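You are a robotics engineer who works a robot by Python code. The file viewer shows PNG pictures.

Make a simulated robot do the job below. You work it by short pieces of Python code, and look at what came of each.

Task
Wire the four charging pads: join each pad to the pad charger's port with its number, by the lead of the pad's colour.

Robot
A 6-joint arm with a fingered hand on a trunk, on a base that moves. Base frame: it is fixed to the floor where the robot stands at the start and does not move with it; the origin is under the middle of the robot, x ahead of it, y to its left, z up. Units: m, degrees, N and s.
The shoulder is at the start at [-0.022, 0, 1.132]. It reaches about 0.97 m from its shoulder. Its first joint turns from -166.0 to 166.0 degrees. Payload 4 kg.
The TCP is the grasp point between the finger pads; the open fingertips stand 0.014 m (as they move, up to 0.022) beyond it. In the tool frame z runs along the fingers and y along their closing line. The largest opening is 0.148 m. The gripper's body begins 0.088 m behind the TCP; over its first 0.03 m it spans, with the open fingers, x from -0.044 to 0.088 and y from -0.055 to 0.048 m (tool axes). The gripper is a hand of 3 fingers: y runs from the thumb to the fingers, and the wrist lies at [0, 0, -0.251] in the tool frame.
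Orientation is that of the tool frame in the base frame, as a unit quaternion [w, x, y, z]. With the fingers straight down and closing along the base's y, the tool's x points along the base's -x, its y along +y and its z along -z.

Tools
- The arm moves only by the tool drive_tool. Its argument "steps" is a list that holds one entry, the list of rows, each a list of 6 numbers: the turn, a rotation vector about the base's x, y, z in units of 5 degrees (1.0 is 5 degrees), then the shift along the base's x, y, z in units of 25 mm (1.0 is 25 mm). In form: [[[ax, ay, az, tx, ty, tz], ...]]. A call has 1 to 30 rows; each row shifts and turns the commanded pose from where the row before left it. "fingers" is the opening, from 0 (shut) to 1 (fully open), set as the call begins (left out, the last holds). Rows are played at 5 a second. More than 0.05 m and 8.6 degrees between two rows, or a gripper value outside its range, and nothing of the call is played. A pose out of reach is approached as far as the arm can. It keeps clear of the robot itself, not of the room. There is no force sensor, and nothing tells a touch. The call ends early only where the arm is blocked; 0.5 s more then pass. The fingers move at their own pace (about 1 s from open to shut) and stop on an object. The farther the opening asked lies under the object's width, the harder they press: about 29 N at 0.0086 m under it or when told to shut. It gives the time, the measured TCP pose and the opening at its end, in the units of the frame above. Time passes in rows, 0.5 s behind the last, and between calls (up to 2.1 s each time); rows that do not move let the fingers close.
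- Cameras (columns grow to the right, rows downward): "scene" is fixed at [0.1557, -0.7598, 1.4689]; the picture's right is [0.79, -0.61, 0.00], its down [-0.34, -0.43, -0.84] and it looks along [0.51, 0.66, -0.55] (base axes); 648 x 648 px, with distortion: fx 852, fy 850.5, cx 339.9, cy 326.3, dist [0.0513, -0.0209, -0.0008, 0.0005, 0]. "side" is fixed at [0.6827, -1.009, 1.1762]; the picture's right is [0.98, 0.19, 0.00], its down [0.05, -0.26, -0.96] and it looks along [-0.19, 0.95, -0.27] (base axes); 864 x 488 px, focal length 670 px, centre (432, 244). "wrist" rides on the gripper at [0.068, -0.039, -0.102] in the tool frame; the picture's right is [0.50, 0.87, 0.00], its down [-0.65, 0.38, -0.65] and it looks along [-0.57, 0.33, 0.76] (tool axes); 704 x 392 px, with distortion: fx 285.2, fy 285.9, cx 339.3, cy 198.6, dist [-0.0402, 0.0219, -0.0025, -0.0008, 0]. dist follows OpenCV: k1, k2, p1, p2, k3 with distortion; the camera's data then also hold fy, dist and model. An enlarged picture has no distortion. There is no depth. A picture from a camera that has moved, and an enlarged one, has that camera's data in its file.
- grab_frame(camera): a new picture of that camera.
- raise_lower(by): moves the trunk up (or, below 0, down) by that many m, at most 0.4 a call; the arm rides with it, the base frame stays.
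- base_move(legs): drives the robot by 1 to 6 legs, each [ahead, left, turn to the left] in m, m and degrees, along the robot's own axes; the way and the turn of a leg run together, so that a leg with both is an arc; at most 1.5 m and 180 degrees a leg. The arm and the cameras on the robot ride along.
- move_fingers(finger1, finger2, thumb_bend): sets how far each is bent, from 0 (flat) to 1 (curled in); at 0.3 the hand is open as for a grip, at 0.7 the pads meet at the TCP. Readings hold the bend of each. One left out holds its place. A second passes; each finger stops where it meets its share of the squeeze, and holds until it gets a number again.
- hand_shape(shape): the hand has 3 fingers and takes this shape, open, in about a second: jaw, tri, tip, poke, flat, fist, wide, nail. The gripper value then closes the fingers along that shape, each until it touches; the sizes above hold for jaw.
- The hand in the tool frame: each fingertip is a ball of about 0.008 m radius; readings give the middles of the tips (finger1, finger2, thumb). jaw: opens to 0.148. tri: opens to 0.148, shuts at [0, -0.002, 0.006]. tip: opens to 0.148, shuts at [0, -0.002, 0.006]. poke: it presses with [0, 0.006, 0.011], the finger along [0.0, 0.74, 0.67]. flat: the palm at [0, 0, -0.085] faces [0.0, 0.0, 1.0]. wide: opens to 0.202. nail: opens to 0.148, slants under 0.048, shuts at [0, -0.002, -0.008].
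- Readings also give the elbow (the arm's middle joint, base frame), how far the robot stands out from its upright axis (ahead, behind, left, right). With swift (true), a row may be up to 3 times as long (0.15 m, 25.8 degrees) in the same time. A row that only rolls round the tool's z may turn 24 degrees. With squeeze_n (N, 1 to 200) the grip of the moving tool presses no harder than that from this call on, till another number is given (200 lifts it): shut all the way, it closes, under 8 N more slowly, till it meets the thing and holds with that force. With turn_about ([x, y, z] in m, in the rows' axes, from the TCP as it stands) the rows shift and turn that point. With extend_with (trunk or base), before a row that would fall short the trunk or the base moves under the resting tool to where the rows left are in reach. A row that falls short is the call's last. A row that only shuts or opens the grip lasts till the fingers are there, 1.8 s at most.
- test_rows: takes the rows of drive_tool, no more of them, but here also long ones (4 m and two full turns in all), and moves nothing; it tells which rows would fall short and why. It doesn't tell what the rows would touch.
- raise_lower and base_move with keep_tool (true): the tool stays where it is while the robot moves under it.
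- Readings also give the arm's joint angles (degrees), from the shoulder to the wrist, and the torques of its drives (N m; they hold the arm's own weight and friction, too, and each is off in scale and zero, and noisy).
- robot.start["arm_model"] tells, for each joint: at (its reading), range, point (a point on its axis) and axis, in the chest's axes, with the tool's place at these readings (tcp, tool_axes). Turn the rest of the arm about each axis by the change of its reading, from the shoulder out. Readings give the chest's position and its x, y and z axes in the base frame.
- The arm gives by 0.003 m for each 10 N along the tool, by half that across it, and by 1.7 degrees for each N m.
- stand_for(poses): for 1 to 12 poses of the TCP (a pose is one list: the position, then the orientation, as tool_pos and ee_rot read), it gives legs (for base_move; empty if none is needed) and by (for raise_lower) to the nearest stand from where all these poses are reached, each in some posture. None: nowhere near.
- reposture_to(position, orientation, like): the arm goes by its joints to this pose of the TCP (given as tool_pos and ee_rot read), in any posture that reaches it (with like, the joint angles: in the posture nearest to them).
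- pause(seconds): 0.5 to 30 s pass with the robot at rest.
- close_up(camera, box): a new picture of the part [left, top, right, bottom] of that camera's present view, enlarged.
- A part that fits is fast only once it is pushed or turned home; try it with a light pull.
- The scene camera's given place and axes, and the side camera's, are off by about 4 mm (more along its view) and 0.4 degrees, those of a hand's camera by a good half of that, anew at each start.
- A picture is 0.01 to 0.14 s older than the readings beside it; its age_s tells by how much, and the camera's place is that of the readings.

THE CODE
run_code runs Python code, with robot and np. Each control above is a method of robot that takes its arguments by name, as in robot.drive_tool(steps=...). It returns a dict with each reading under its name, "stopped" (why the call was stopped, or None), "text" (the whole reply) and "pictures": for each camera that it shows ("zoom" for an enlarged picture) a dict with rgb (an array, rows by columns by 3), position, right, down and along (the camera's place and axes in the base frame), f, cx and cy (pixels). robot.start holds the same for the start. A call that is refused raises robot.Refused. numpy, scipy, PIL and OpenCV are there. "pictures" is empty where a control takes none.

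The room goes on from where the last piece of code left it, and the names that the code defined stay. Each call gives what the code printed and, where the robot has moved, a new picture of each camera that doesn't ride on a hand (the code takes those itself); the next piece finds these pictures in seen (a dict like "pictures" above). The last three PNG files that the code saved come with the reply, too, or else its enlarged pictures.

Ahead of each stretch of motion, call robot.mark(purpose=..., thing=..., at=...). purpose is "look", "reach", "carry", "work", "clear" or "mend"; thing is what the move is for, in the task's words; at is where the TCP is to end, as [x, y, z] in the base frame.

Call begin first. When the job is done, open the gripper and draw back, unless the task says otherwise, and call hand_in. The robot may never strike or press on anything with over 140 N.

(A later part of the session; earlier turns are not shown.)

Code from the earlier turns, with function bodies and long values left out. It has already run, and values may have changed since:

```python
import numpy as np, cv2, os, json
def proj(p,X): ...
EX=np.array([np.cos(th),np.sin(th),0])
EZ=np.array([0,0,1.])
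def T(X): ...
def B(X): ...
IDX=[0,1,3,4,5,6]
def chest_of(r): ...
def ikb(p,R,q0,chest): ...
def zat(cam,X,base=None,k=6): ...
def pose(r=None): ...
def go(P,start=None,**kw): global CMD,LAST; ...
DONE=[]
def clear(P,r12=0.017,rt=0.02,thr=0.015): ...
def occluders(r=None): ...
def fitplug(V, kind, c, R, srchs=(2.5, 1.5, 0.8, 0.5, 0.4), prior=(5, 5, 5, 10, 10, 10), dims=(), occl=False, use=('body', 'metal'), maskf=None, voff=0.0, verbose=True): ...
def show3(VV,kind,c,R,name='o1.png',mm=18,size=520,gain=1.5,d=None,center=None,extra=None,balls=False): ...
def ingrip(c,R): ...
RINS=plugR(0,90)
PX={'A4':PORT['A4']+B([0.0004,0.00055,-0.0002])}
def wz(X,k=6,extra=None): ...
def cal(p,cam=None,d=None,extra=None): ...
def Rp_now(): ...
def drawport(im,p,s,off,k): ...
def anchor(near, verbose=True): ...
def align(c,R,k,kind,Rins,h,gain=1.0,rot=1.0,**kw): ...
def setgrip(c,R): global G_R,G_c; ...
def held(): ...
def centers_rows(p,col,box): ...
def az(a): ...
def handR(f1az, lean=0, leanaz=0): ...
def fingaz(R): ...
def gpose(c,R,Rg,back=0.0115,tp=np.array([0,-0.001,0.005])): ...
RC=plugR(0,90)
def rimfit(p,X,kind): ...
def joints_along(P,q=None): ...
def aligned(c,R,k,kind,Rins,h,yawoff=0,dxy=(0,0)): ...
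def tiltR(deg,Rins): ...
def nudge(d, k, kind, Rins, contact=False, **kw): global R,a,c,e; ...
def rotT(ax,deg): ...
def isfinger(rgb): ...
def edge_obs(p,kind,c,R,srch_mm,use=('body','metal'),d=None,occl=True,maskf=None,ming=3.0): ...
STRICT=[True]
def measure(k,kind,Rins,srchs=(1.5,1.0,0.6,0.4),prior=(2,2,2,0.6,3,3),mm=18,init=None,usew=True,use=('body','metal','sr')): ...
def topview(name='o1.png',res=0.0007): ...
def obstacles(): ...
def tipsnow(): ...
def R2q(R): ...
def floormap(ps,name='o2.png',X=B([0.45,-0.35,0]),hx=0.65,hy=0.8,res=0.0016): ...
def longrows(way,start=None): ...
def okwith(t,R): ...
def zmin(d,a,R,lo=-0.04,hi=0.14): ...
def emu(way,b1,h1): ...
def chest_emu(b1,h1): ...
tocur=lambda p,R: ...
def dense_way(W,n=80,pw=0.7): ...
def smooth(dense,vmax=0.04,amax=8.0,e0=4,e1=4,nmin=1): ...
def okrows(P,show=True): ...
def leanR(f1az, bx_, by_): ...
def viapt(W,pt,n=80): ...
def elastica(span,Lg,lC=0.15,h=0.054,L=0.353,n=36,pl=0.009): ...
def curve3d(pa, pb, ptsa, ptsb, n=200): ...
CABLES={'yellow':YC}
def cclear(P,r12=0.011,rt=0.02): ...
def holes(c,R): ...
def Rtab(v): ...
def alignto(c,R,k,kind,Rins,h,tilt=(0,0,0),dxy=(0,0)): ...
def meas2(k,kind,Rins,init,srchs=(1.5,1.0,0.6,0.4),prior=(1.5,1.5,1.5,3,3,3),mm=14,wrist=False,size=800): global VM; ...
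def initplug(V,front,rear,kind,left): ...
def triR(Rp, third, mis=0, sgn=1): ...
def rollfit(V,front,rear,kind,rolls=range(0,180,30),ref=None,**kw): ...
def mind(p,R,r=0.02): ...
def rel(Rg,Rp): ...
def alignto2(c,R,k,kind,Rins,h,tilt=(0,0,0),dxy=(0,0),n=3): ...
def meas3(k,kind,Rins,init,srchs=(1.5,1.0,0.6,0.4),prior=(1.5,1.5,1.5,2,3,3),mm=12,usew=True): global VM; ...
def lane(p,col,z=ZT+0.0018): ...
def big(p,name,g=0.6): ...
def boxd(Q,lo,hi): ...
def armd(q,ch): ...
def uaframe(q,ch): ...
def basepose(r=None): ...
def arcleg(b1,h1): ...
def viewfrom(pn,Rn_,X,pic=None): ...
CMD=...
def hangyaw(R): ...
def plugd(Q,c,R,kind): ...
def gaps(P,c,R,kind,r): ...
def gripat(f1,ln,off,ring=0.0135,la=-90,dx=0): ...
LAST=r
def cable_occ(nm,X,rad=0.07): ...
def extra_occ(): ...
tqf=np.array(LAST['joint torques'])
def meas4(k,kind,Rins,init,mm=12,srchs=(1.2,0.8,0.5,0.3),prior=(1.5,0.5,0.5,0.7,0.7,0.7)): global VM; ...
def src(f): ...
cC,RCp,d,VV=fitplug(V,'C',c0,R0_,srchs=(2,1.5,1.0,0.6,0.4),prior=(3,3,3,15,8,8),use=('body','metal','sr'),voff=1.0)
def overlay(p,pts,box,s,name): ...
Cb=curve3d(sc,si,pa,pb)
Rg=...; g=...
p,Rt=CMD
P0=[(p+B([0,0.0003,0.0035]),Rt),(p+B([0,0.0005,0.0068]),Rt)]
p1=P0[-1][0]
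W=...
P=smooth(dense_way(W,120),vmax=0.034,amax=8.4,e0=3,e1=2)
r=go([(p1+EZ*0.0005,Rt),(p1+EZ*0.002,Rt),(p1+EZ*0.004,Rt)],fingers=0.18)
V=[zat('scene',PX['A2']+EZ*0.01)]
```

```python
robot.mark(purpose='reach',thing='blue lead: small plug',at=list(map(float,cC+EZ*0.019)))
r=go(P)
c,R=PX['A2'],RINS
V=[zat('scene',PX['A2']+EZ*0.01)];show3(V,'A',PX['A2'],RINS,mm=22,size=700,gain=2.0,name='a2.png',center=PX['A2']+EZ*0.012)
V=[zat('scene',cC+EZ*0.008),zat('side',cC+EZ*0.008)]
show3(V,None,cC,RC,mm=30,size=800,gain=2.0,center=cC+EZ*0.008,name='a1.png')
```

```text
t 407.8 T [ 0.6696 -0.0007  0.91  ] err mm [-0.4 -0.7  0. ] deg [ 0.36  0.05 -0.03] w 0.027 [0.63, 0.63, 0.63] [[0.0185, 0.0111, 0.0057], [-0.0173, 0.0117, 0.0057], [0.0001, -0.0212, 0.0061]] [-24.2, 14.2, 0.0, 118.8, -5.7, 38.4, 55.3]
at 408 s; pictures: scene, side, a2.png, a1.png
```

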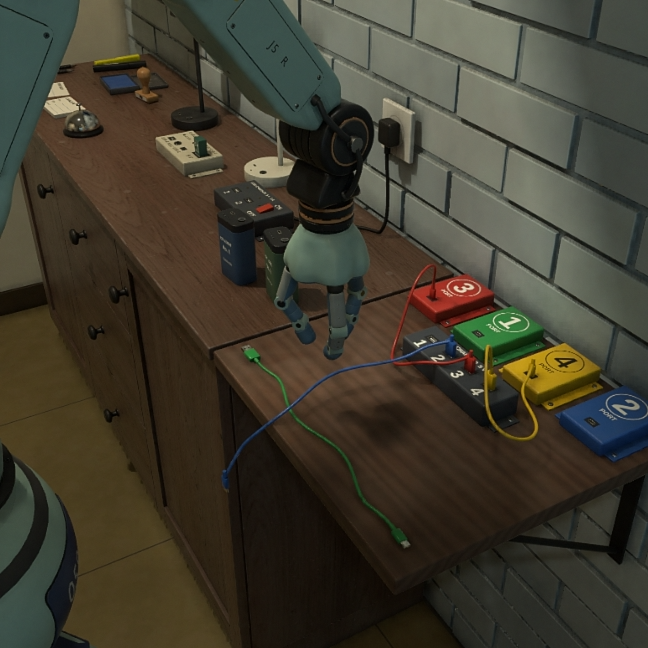

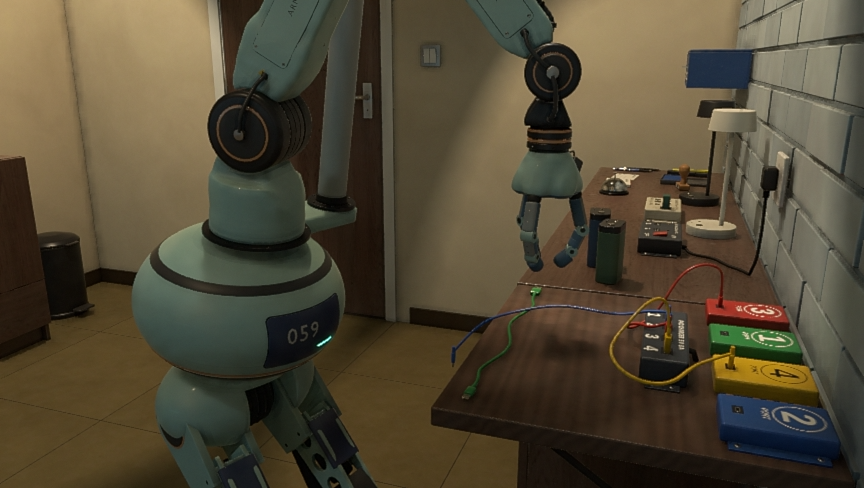

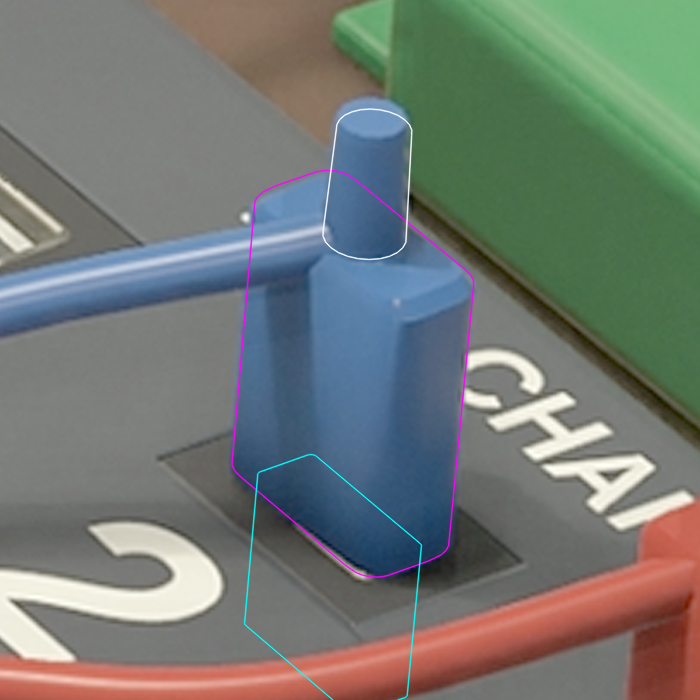

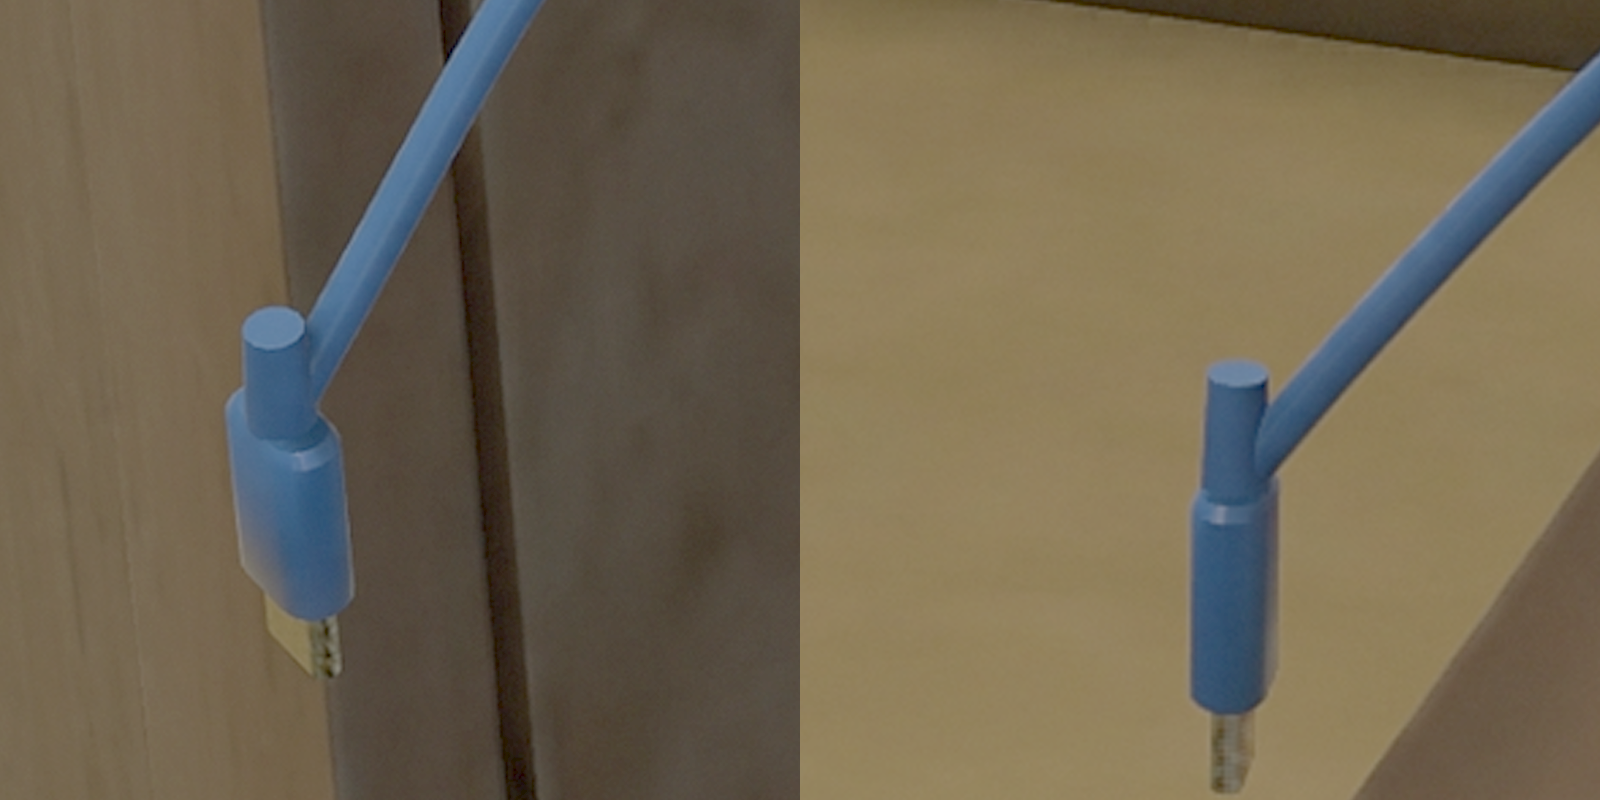

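```python
c0,R0_=initplug(V,[(298,585),(1235,700)],[(274,328),(1238,374)],'C',az(100))
STRICT[0]=False
cC,RCp,d,VV=fitplug(V,'C',c0,R0_,srchs=(2,1.5,1.0,0.6,0.4),prior=(3,3,3,15,8,8),use=('body','metal','sr'),voff=1.0);STRICT[0]=True
show3(VV,'C',cC,RCp,mm=26,size=700,gain=2.0,center=cC+EZ*0.008,name='a1.png')
print('left az',np.degrees(np.arctan2(*T(RCp[:,1])[[1,0]])))
sc=cal(seen['scene'],'scene');si=cal(seen['side'],'side')
def trace(p,col,start,end,box=None):
    from scipy.sparse.csgraph import dijkstra
    from scipy.sparse import coo_matrix
    im=p['rgb'].astype(float);r_,g_,b_=im[...,0],im[...,1],im[...,2]
    s={'b':(b_-r_)/(b_+r_+20),'g':(g_-np.maximum(r_,b_))/(g_+20),'r':(r_-g_)/(r_+g_+20)-0.2,'y':(np.minimum(r_,g_)-b_)/(g_+b_+20)-0.2}[col]
    s=cv2.GaussianBlur(s,(0,0),0.8);cost=np.exp(-8*np.clip(s,-0.2,0.6));H_,W_=s.shape;idx=np.arange(H_*W_).reshape(H_,W_);I=[];J=[];C=[]
    for dv,du in ((0,1),(1,0),(1,1),(1,-1)):
        a=idx[:H_-dv,max(0,-du):W_-max(0,du)];b=idx[dv:,max(0,du):W_-max(0,-du)];I.append(a.ravel());J.append(b.ravel());C.append((cost.ravel()[a.ravel()]+cost.ravel()[b.ravel()])*np.hypot(du,dv))
    G=coo_matrix((np.concatenate(C),(np.concatenate(I),np.concatenate(J))),shape=(H_*W_,)*2).tocsr()
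    s0=idx[int(round(start[1])),int(round(start[0]))];e0=idx[int(round(end[1])),int(round(end[0]))];_,pr=dijkstra(G,directed=False,indices=s0,return_predecessors=True);out=[e0]
    while out[-1]!=s0: out.append(pr[out[-1]])
    Q=np.array([(i%W_,i//W_) for i in out[::-1]],float)
    from scipy.ndimage import gaussian_filter1d
    Qs=gaussian_filter1d(Q,2.5,axis=0,mode='nearest');Qs[0]=start;Qs[-1]=end;return Qs[np.unique(np.linspace(0,len(Q)-1,24).astype(int))]
def cord3(col,Xa,Xb_):
    sc=cal(seen['scene'],'scene');si=cal(seen['side'],'side')
    pa=trace(seen['scene'],col,np.ravel(proj(sc,Xa)),np.ravel(proj(sc,Xb_)));pb=trace(seen['side'],col,np.ravel(proj(si,Xa)),np.ravel(proj(si,Xb_)))
    return curve3d(sc,si,pa,pb),pa,pb
Cb,pa,pb=cord3('b',cC-RCp[:,0]*0.0165,PX['A2']+EZ*0.021);print(T(Cb[::15]).round(3),np.linalg.norm(np.diff(Cb[::6],axis=0),axis=1).sum())
overlay(seen['scene'],pa,(200,320,470,500),5,'a2.png');overlay(seen['side'],pb,(430,270,690,380),5,'a3.png')
CABLES['blue']=Cb
```

```text
fit [0.5315 0.0173 0.7166] fwd [ 0.003 -0.015 -1.   ] left [-0.156  0.988 -0.016] n [150, 163] sd [0.77 0.68 0.4  0.2  0.05 0.13] {} voff [-0.4  -0.49]
left az 99.00485325678807
[[ 0.532  0.017  0.735]
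 [ 0.547  0.018  0.758]
 [ 0.565  0.017  0.778]
 [ 0.584  0.01   0.796]
 [ 0.606  0.007  0.81 ]
 [ 0.629  0.008  0.819]
 [ 0.653  0.017  0.824]
 [ 0.678  0.022  0.829]
 [ 0.703  0.022  0.833]
 [ 0.728  0.017  0.833]
 [ 0.753  0.01   0.834]
 [ 0.777  0.     0.838]
 [ 0.8   -0.004  0.844]
 [ 0.823 -0.011  0.851]] 0.35391101574165224
at 408 s; pictures: a1.png, a2.png, a3.png
```

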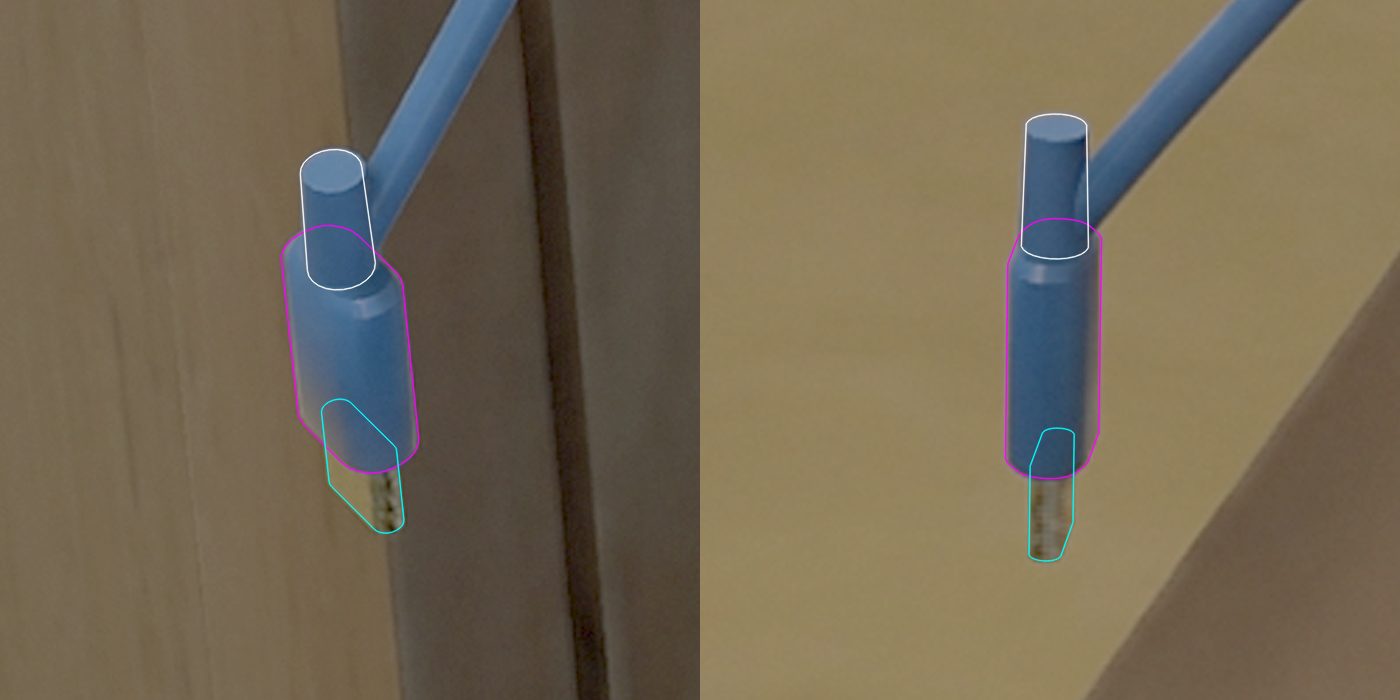

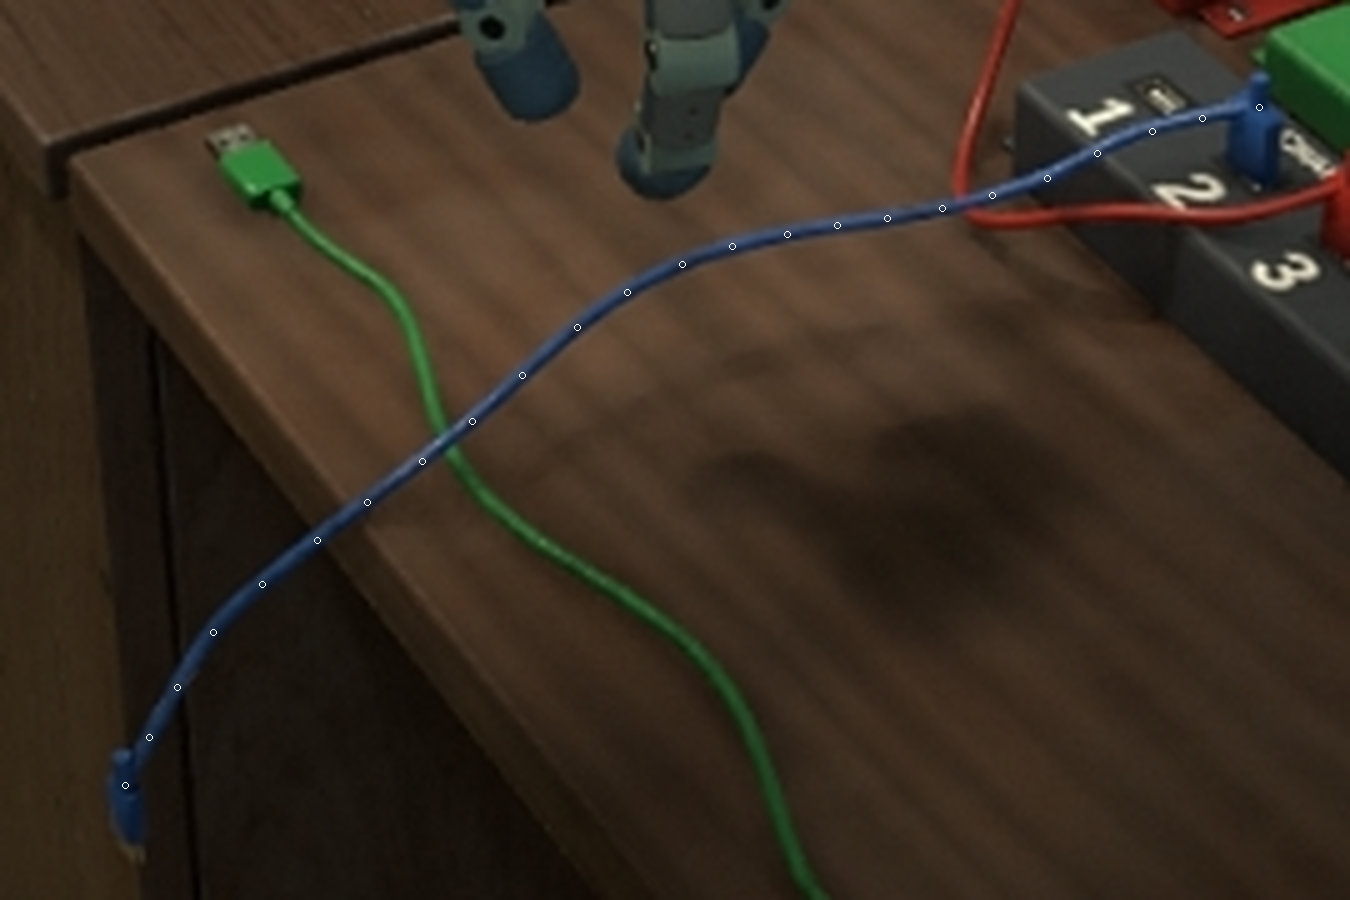

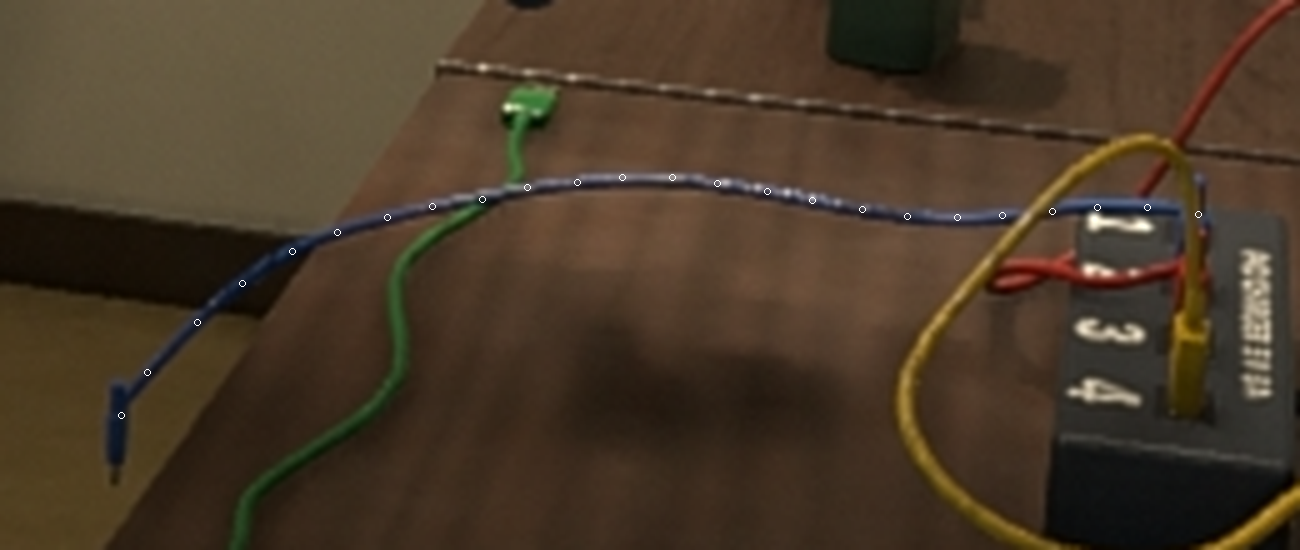

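```python
print(src(chest_of));print(src(basepose));print(basepose())
ch=chest_of(LAST)
hd=az(-18)
def chs(d):
    return (ch[0]-hd*d,)+tuple(ch[1:])
for d in (0,0.05,0.07):
  for f1,lean,la in ((-27,0,0),(-27,4,180),(-27,4,200),(-27,6,210)):
    Rg=handR(f1,lean,la);g=cC-RCp[:,0]*0.0135-Rg@np.array([0,0,0.0055]);m=mind(g,Rg,0.02)
    q,e=ikb(g,Rg,[-20,25,0,130,0,20,110],chs(d));q2,e2=ikb(g-Rg[:,2]*0.06,Rg,q,chs(d))
    print(d,f1,lean,la,round(m[0]*1000,1),m[1],q[IDX].round(),round(e*1000,1),q2[IDX].round(),round(e2*1000,1))
  q,e=ikb(PX['Cblue']+EZ*0.02,handR(150),[0,45,0,70,0,50,-90],chs(d));print('  Cblue',q[IDX].round(),round(e*1000,1))
  q,e=ikb(B([0.70,0.095,1.2]),handR(-120),[-20,0,0,70,0,90,150],chs(d));print('  raise',q[IDX].round(),round(e*1000,1))
```

```text
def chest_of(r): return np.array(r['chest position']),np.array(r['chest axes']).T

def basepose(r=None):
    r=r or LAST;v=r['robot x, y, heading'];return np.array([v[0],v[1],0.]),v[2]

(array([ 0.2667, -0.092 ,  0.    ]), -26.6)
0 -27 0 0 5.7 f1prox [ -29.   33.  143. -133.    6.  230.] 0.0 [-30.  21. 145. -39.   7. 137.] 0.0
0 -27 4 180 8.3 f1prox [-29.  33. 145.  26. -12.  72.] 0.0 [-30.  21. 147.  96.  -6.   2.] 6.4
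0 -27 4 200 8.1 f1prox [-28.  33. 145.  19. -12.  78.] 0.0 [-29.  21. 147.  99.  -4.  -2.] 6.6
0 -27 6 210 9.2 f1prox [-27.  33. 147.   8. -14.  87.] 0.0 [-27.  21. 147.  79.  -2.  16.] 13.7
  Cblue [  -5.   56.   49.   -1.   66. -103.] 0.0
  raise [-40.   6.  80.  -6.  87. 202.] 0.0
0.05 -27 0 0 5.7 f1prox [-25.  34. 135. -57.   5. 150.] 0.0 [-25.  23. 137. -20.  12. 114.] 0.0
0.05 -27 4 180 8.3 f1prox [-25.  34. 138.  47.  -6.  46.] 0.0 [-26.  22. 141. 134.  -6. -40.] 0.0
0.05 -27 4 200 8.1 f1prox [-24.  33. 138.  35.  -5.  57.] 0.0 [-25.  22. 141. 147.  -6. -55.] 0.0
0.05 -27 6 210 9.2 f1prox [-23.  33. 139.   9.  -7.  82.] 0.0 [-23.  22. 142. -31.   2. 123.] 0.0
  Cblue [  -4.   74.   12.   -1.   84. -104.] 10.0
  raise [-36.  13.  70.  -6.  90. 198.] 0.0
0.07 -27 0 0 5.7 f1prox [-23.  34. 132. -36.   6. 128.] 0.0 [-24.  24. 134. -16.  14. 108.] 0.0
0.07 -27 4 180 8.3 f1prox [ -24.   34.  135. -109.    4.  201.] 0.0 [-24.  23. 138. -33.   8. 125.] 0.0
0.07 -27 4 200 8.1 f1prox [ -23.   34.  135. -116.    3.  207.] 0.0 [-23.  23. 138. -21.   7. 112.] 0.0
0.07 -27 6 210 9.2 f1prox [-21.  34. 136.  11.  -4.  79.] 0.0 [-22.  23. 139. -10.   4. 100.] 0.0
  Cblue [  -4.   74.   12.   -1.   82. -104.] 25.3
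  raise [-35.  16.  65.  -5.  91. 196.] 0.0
at 408 s; pictures: none, as the robot has not moved
```

```python
for f1,lean,la in ((-27,10,-90),(-27,13,-90),(-27,10,-80),(-27,13,-80),(-27,16,-90),(-30,16,-95)):
    Rg=handR(f1,lean,la);g=cC-RCp[:,0]*0.0135-Rg@np.array([0,0,0.0055])
    W=[CMD,(B([0.59,0.005,0.875]),handR(-12,lean*0.9,la+15)),(g+B([-0.002,0,0.075]),Rg),(g+B([-0.002,0,0.035]),Rg),(g,Rg)]
    P=smooth(dense_way(W,120),vmax=0.02,amax=8,e0=2,e1=3);J=joints_along(P)
    m=min(mind(p,R,0.021) for p,R in P)
    print(f1,lean,la,round(m[0]*1000,1),m[1],np.round(rel(Rg,RCp)),'j3max',J[:,2].max().round(),'j4',J[::2,3].round(),'j5',J[::2,4].round(),'j6',J[-1,5].round(),'err',J[:,6].max().round(1));cclear(P,0.021,0.021)
```

```text
-27 10 -90 5.2 f1prox [11. -6.] j3max 146.0 j4 [ -5.   2.   9.  16.  26.  57. 105. 128.] j5 [38. 36. 31. 24. 15.  8.  7.  9.] j6 -43.0 err 0.0
cords: {'yellow': (np.float64(155.7), 'f1prox', 0), 'red': (np.float64(123.4), 'f1tip', 0), 'blue': (np.float64(-0.2), 'f1tip', 12)}
-27 13 -90 5.2 f1prox [14. -6.] j3max 147.0 j4 [ -5.   4.  14.  23.  36.  68. 100. 117.] j5 [38. 36. 32. 25. 17. 11. 10. 11.] j6 -34.0 err 0.0
cords: {'yellow': (np.float64(155.5), 'f1prox', 0), 'red': (np.float64(123.4), 'f1tip', 0), 'blue': (np.float64(-0.2), 'f1tip', 12)}
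-27 10 -80 4.0 f1prox [11. -6.] j3max 145.0 j4 [ -5.   1.   8.  14.  22.  43.  81. 109.] j5 [38. 37. 33. 26. 17. 10.  7.  7.] j6 -26.0 err 0.0
cords: {'yellow': (np.float64(155.6), 'f1prox', 0), 'red': (np.float64(123.4), 'f1tip', 0), 'blue': (np.float64(-0.1), 'f1tip', 12)}
-27 13 -80 3.6 f1prox [14. -6.] j3max 145.0 j4 [-5.  3. 12. 19. 30. 52. 79. 98.] j5 [38. 38. 34. 28. 20. 12. 10. 10.] j6 -16.0 err 0.0
cords: {'yellow': (np.float64(155.4), 'f1prox', 0), 'red': (np.float64(123.3), 'f1tip', 0), 'blue': (np.float64(-0.1), 'f1tip', 12)}
-27 16 -90 5.2 f1prox [17. -6.] j3max 146.0 j4 [ -4.   6.  18.  28.  43.  72.  96. 110.] j5 [38. 37. 34. 27. 20. 14. 14. 14.] j6 -29.0 err 0.0
cords: {'yellow': (np.float64(155.3), 'f1prox', 0), 'red': (np.float64(123.2), 'f1tip', 0), 'blue': (np.float64(-0.3), 'f1tip', 12)}
-30 16 -95 7.4 f1prox [17. -9.] j3max 147.0 j4 [ -4.   7.  19.  30.  48.  79. 106. 118.] j5 [38. 37. 33. 26. 18. 14. 14. 15.] j6 -34.0 err 2.1
cords: {'yellow': (np.float64(155.3), 'f1prox', 0), 'red': (np.float64(123.2), 'f1tip', 0), 'blue': (np.float64(0.5), 'f1tip', 12)}
at 408 s; pictures: none, as the robot has not moved
```

```python
Rg=handR(-28,11,-86);g=cC-RCp[:,0]*0.0135-Rg@np.array([0,0,0.0055])
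W=[CMD,(B([0.59,0.005,0.875]),handR(-12,10,-72)),(g+B([0.0,-0.003,0.075]),Rg),(g+B([-0.002,-0.002,0.036]),Rg)]
P=smooth(dense_way(W,120),vmax=0.024,amax=8,e0=2,e1=4);okrows(P);print(min(mind(p,R,0.021) for p,R in P));cclear(P,0.021,0.021)
tqf=np.array(LAST['joint torques'])
r=go(P)
V=[wz(cC-RCp[:,0]*0.008,4),zat('scene',cC),zat('side',cC)]
STRICT[0]=False
cC2,RCp2,d,VV=fitplug(V,'C',cC,RCp,occl=occluders(),srchs=(3,2.5,1.5,1.0,0.6,0.4),prior=(3,3,3,10,6,6),use=('body','metal','sr'),voff=1.5);ingrip(cC2,RCp2);STRICT[0]=True
show3(VV,'C',cC2,RCp2,mm=40,size=620,gain=2.0,name='a1.png',balls=True,center=cC2+EZ*0.02)
Xe=B([0.58,0,0.8]);show3([zat('side',Xe,k=4)],None,cC2,RCp2,mm=70,size=800,gain=2.0,name='a2.png',center=Xe)
```

```text
13 joints min [-24.  12. 120.  -5.   8.   4.   0.] max [-19.  26. 146.  85.  38.  62.   0.] step 16.0 every row is in reach
(np.float64(0.007114051156035686), 'f1prox')
cords: {'yellow': (np.float64(155.8), 'f1prox', 0), 'red': (np.float64(123.5), 'f1tip', 0), 'blue': (np.float64(2.8), 'f1tip', 12)}
t 410.8 T [0.5299 0.0132 0.7704] err mm [ 0.4 -1.2 -1.1] deg [ 0.25  0.02 -0.08] w 0.027 [0.63, 0.63, 0.63] [[0.0185, 0.0111, 0.0057], [-0.0173, 0.0117, 0.0057], [0.0001, -0.0212, 0.0061]] [-18.5, 26.4, 0.0, 144.4, 83.3, 8.2, 5.0]
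fit [0.5335 0.0168 0.7188] fwd [ 0.002 -0.005 -1.   ] left [-0.169  0.986 -0.005] n [118, 150, 161] sd [0.28 0.02 0.13 0.21 0.05 0.08] {} voff [-1.98  1.96 -2.24  0.99]
balls in plug frame (fwd,left,up) mm [[-43.6, -15.4, 12.8], [-43.8, -11.1, -22.7], [-49.9, 18.6, -1.1]] tool z in plug [0.98  0.199 0.018] tool x [ 0.009 -0.135  0.991]
at 411 s; pictures: scene, side, a1.png, a2.png
```

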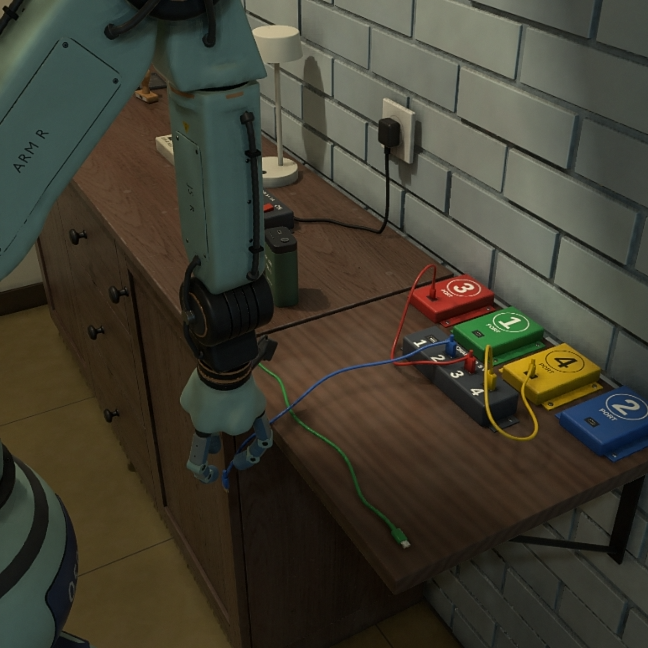

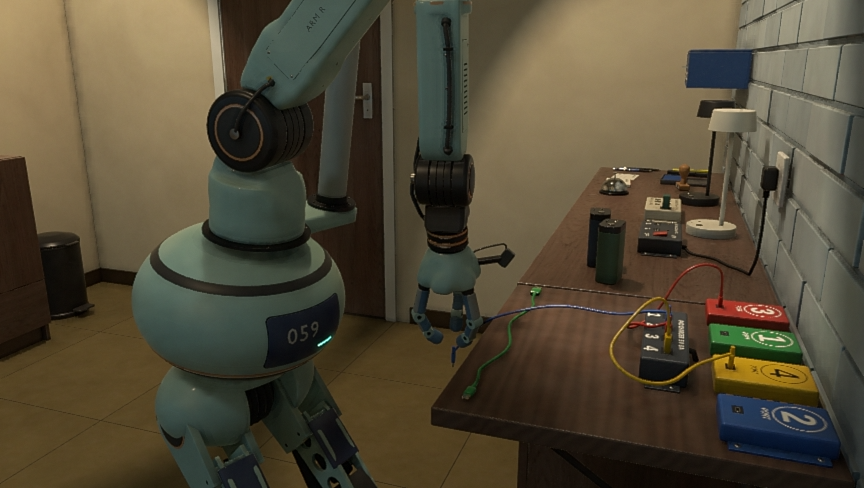

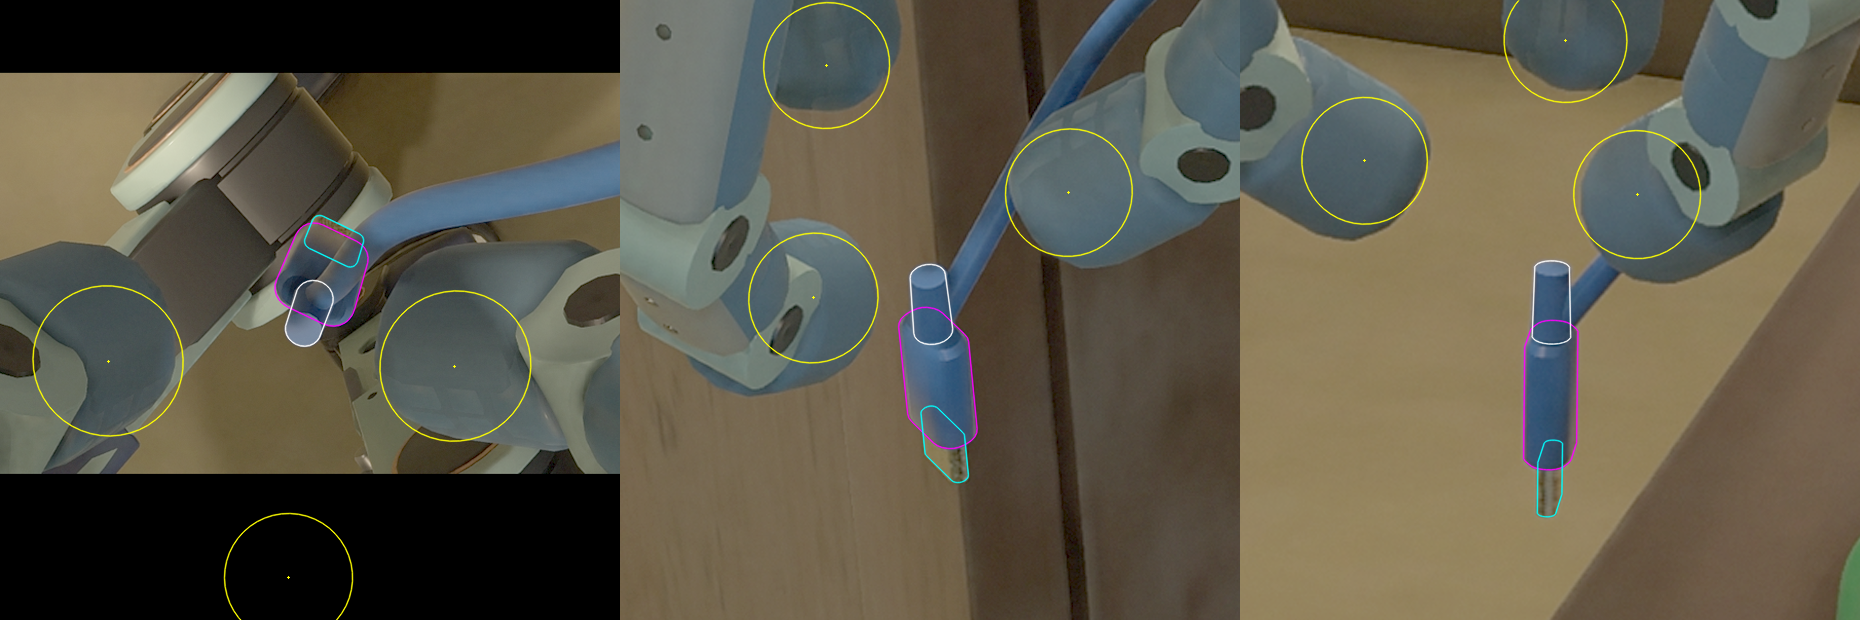

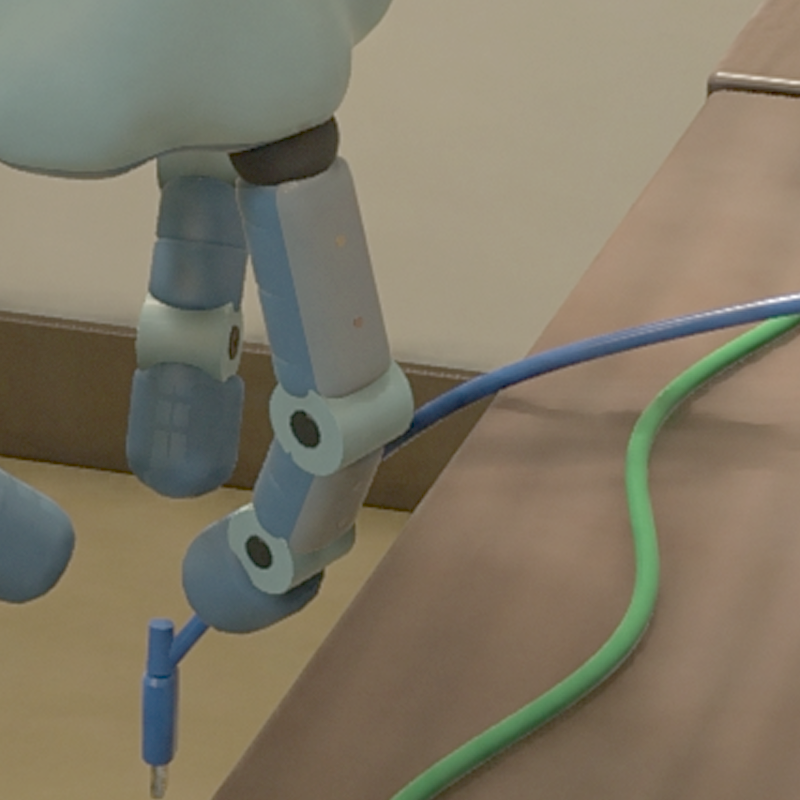

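```python
cC,RCp=cC2,RCp2
ERR=pose()[0]-CMD[0]
Rg=handR(-26,11,-86);g=cC-RCp[:,0]*0.0137-Rg@np.array([0,0,0.0058])-ERR-EX*0.001
P=smooth(dense_way([CMD,(g+B([-0.0015,-0.0015,0.016]),Rg),(g,Rg)]),vmax=0.010,amax=6,e0=1,e1=2);okrows(P);print(min(mind(p,R,0.021) for p,R in P),gaps(P,cC,RCp,'C',0.021))
tqf=np.array(LAST['joint torques'])
r=go(P);print(np.array(r['joint torques'])-tqf)
V=[wz(cC-RCp[:,0]*0.008,3.5),zat('scene',cC),zat('side',cC)]
STRICT[0]=False
cC2,RCp2,d,VV=fitplug(V,'C',cC,RCp,occl=occluders(),srchs=(3,2.5,1.5,1.0,0.6,0.4),prior=(3,3,3,10,6,6),use=('body','metal','sr'),voff=1.5);ingrip(cC2,RCp2);STRICT[0]=True
show3(VV,'C',cC2,RCp2,mm=30,size=620,gain=2.0,name='a1.png',balls=True,center=cC2+EZ*0.01)
```

```text
5 joints min [-19.  27. 143.  90.   8. -30.   0.] max [-19.  33. 144. 117.   9.  -2.   0.] step 11.0 every row is in reach
(np.float64(0.0037331465312942062), 'f1prox') {'f1': np.float64(6.5), 'f2': np.float64(9.7), 'th': np.float64(8.6)}
t 412.1 T [0.5334 0.0155 0.7388] err mm [ 1.2 -1.5 -0.5] deg [-0.11  0.17  0.01] w 0.027 [0.63, 0.63, 0.63] [[0.0185, 0.0111, 0.0057], [-0.0173, 0.0117, 0.0057], [0.0001, -0.0212, 0.0061]] [-18.9, 32.8, 0.0, 142.3, 113.5, 8.5, -27.3]
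[ 0.04 -0.87 -0.12  0.43  0.08  0.03  0.  ]
fit [0.5324 0.0158 0.7181] fwd [ 0.002 -0.005 -1.   ] left [-0.156  0.988 -0.005] n [137, 126, 163] sd [0.19 0.03 0.12 0.21 0.05 0.07] {} voff [-1.36  0.46 -0.88  0.14]
balls in plug frame (fwd,left,up) mm [[-12.8, -11.9, 18.5], [-12.9, -9.4, -17.2], [-18.8, 21.3, 2.9]] tool z in plug [0.981 0.194 0.012] tool x [ 0.005 -0.086  0.996]
at 412 s; pictures: scene, side, a1.png
```

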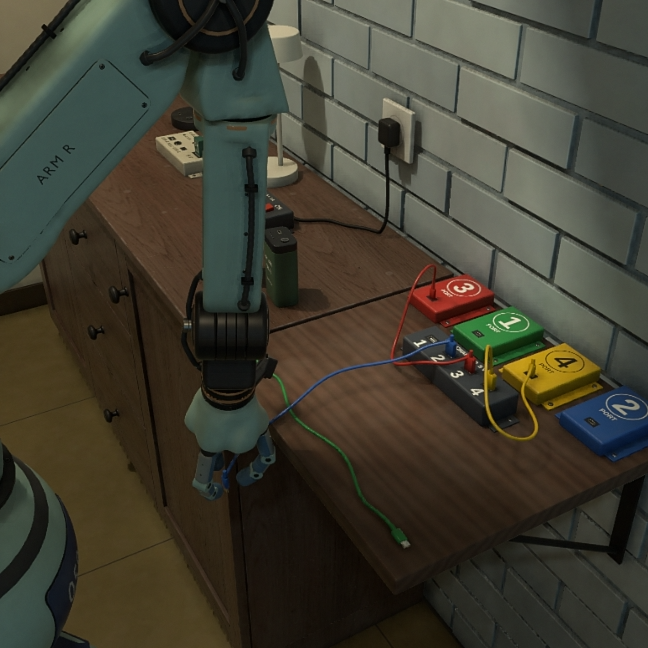

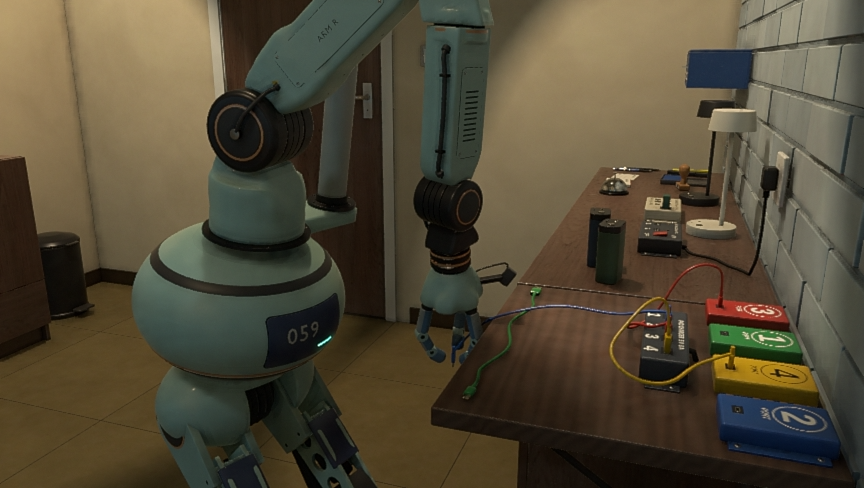

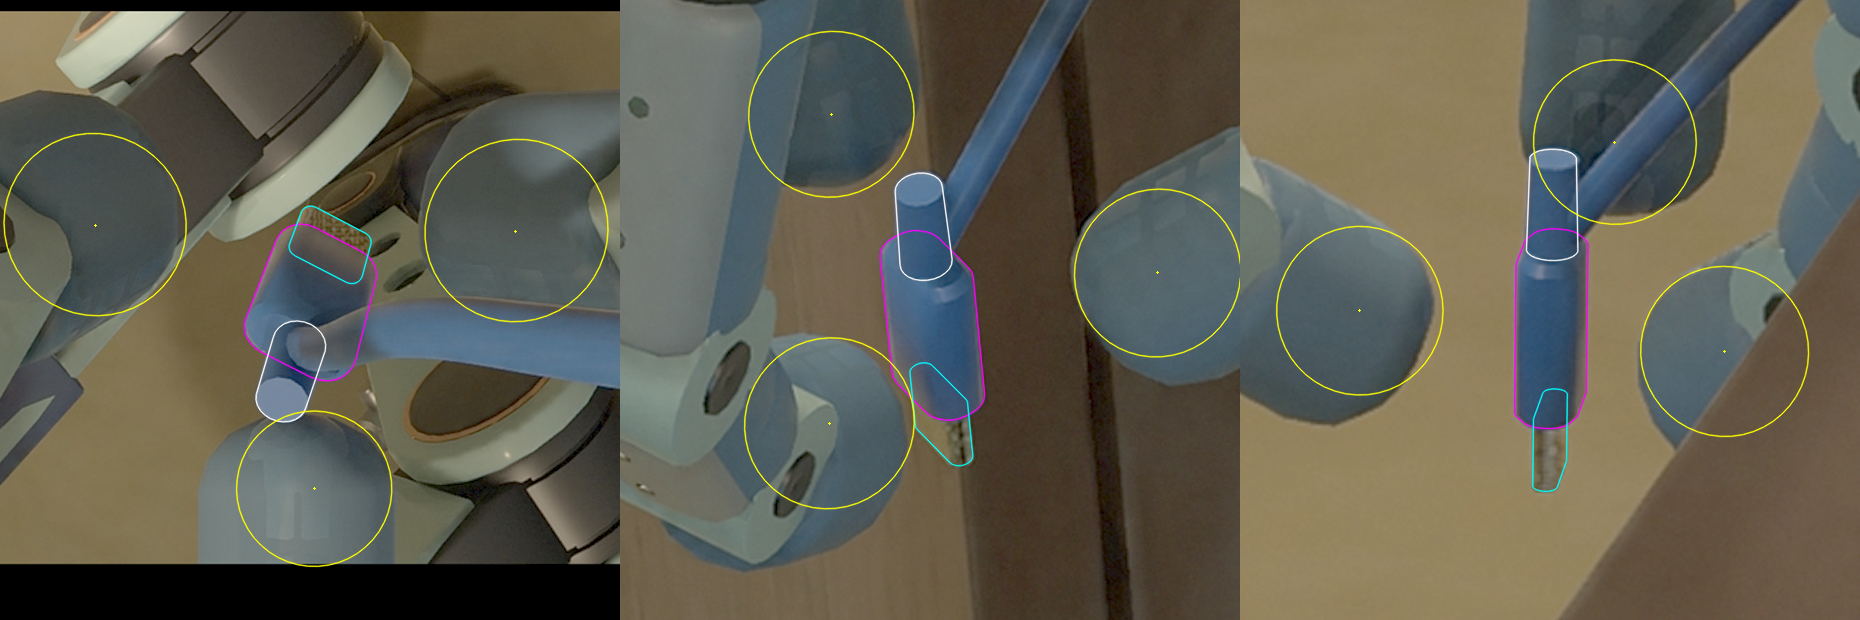

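```python
cC,RCp=cC2,RCp2
p,Rt=CMD
q=(p+RCp@np.array([0.0007,0.0008,-0.0010]),Rt)
go([q,q,q],fingers=0,squeeze_n=16)
V=[wz(cC-RCp[:,0]*0.008,3.5),zat('scene',cC),zat('side',cC)]
show3(V,'C',cC,RCp,mm=22,size=620,gain=2.0,name='a1.png',balls=True,center=cC+EZ*0.008)
show3(V,None,cC,RCp,mm=22,size=620,gain=2.0,name='a2.png',center=cC+EZ*0.008)
```

```text
t 413.2 T [0.5311 0.0166 0.7389] err mm [ 0.1 -1.1  0.3] deg [-0.1   0.05 -0.  ] w 0.0009 [0.68, 0.68, 0.7] [[0.0106, 0.0057, 0.0073], [-0.009, 0.0048, 0.0066], [0.001, -0.0087, 0.0065]] [-19.1, 33.0, 0.0, 142.6, 116.5, 8.7, -30.0]
at 414 s; pictures: scene, side, a1.png, a2.png
```

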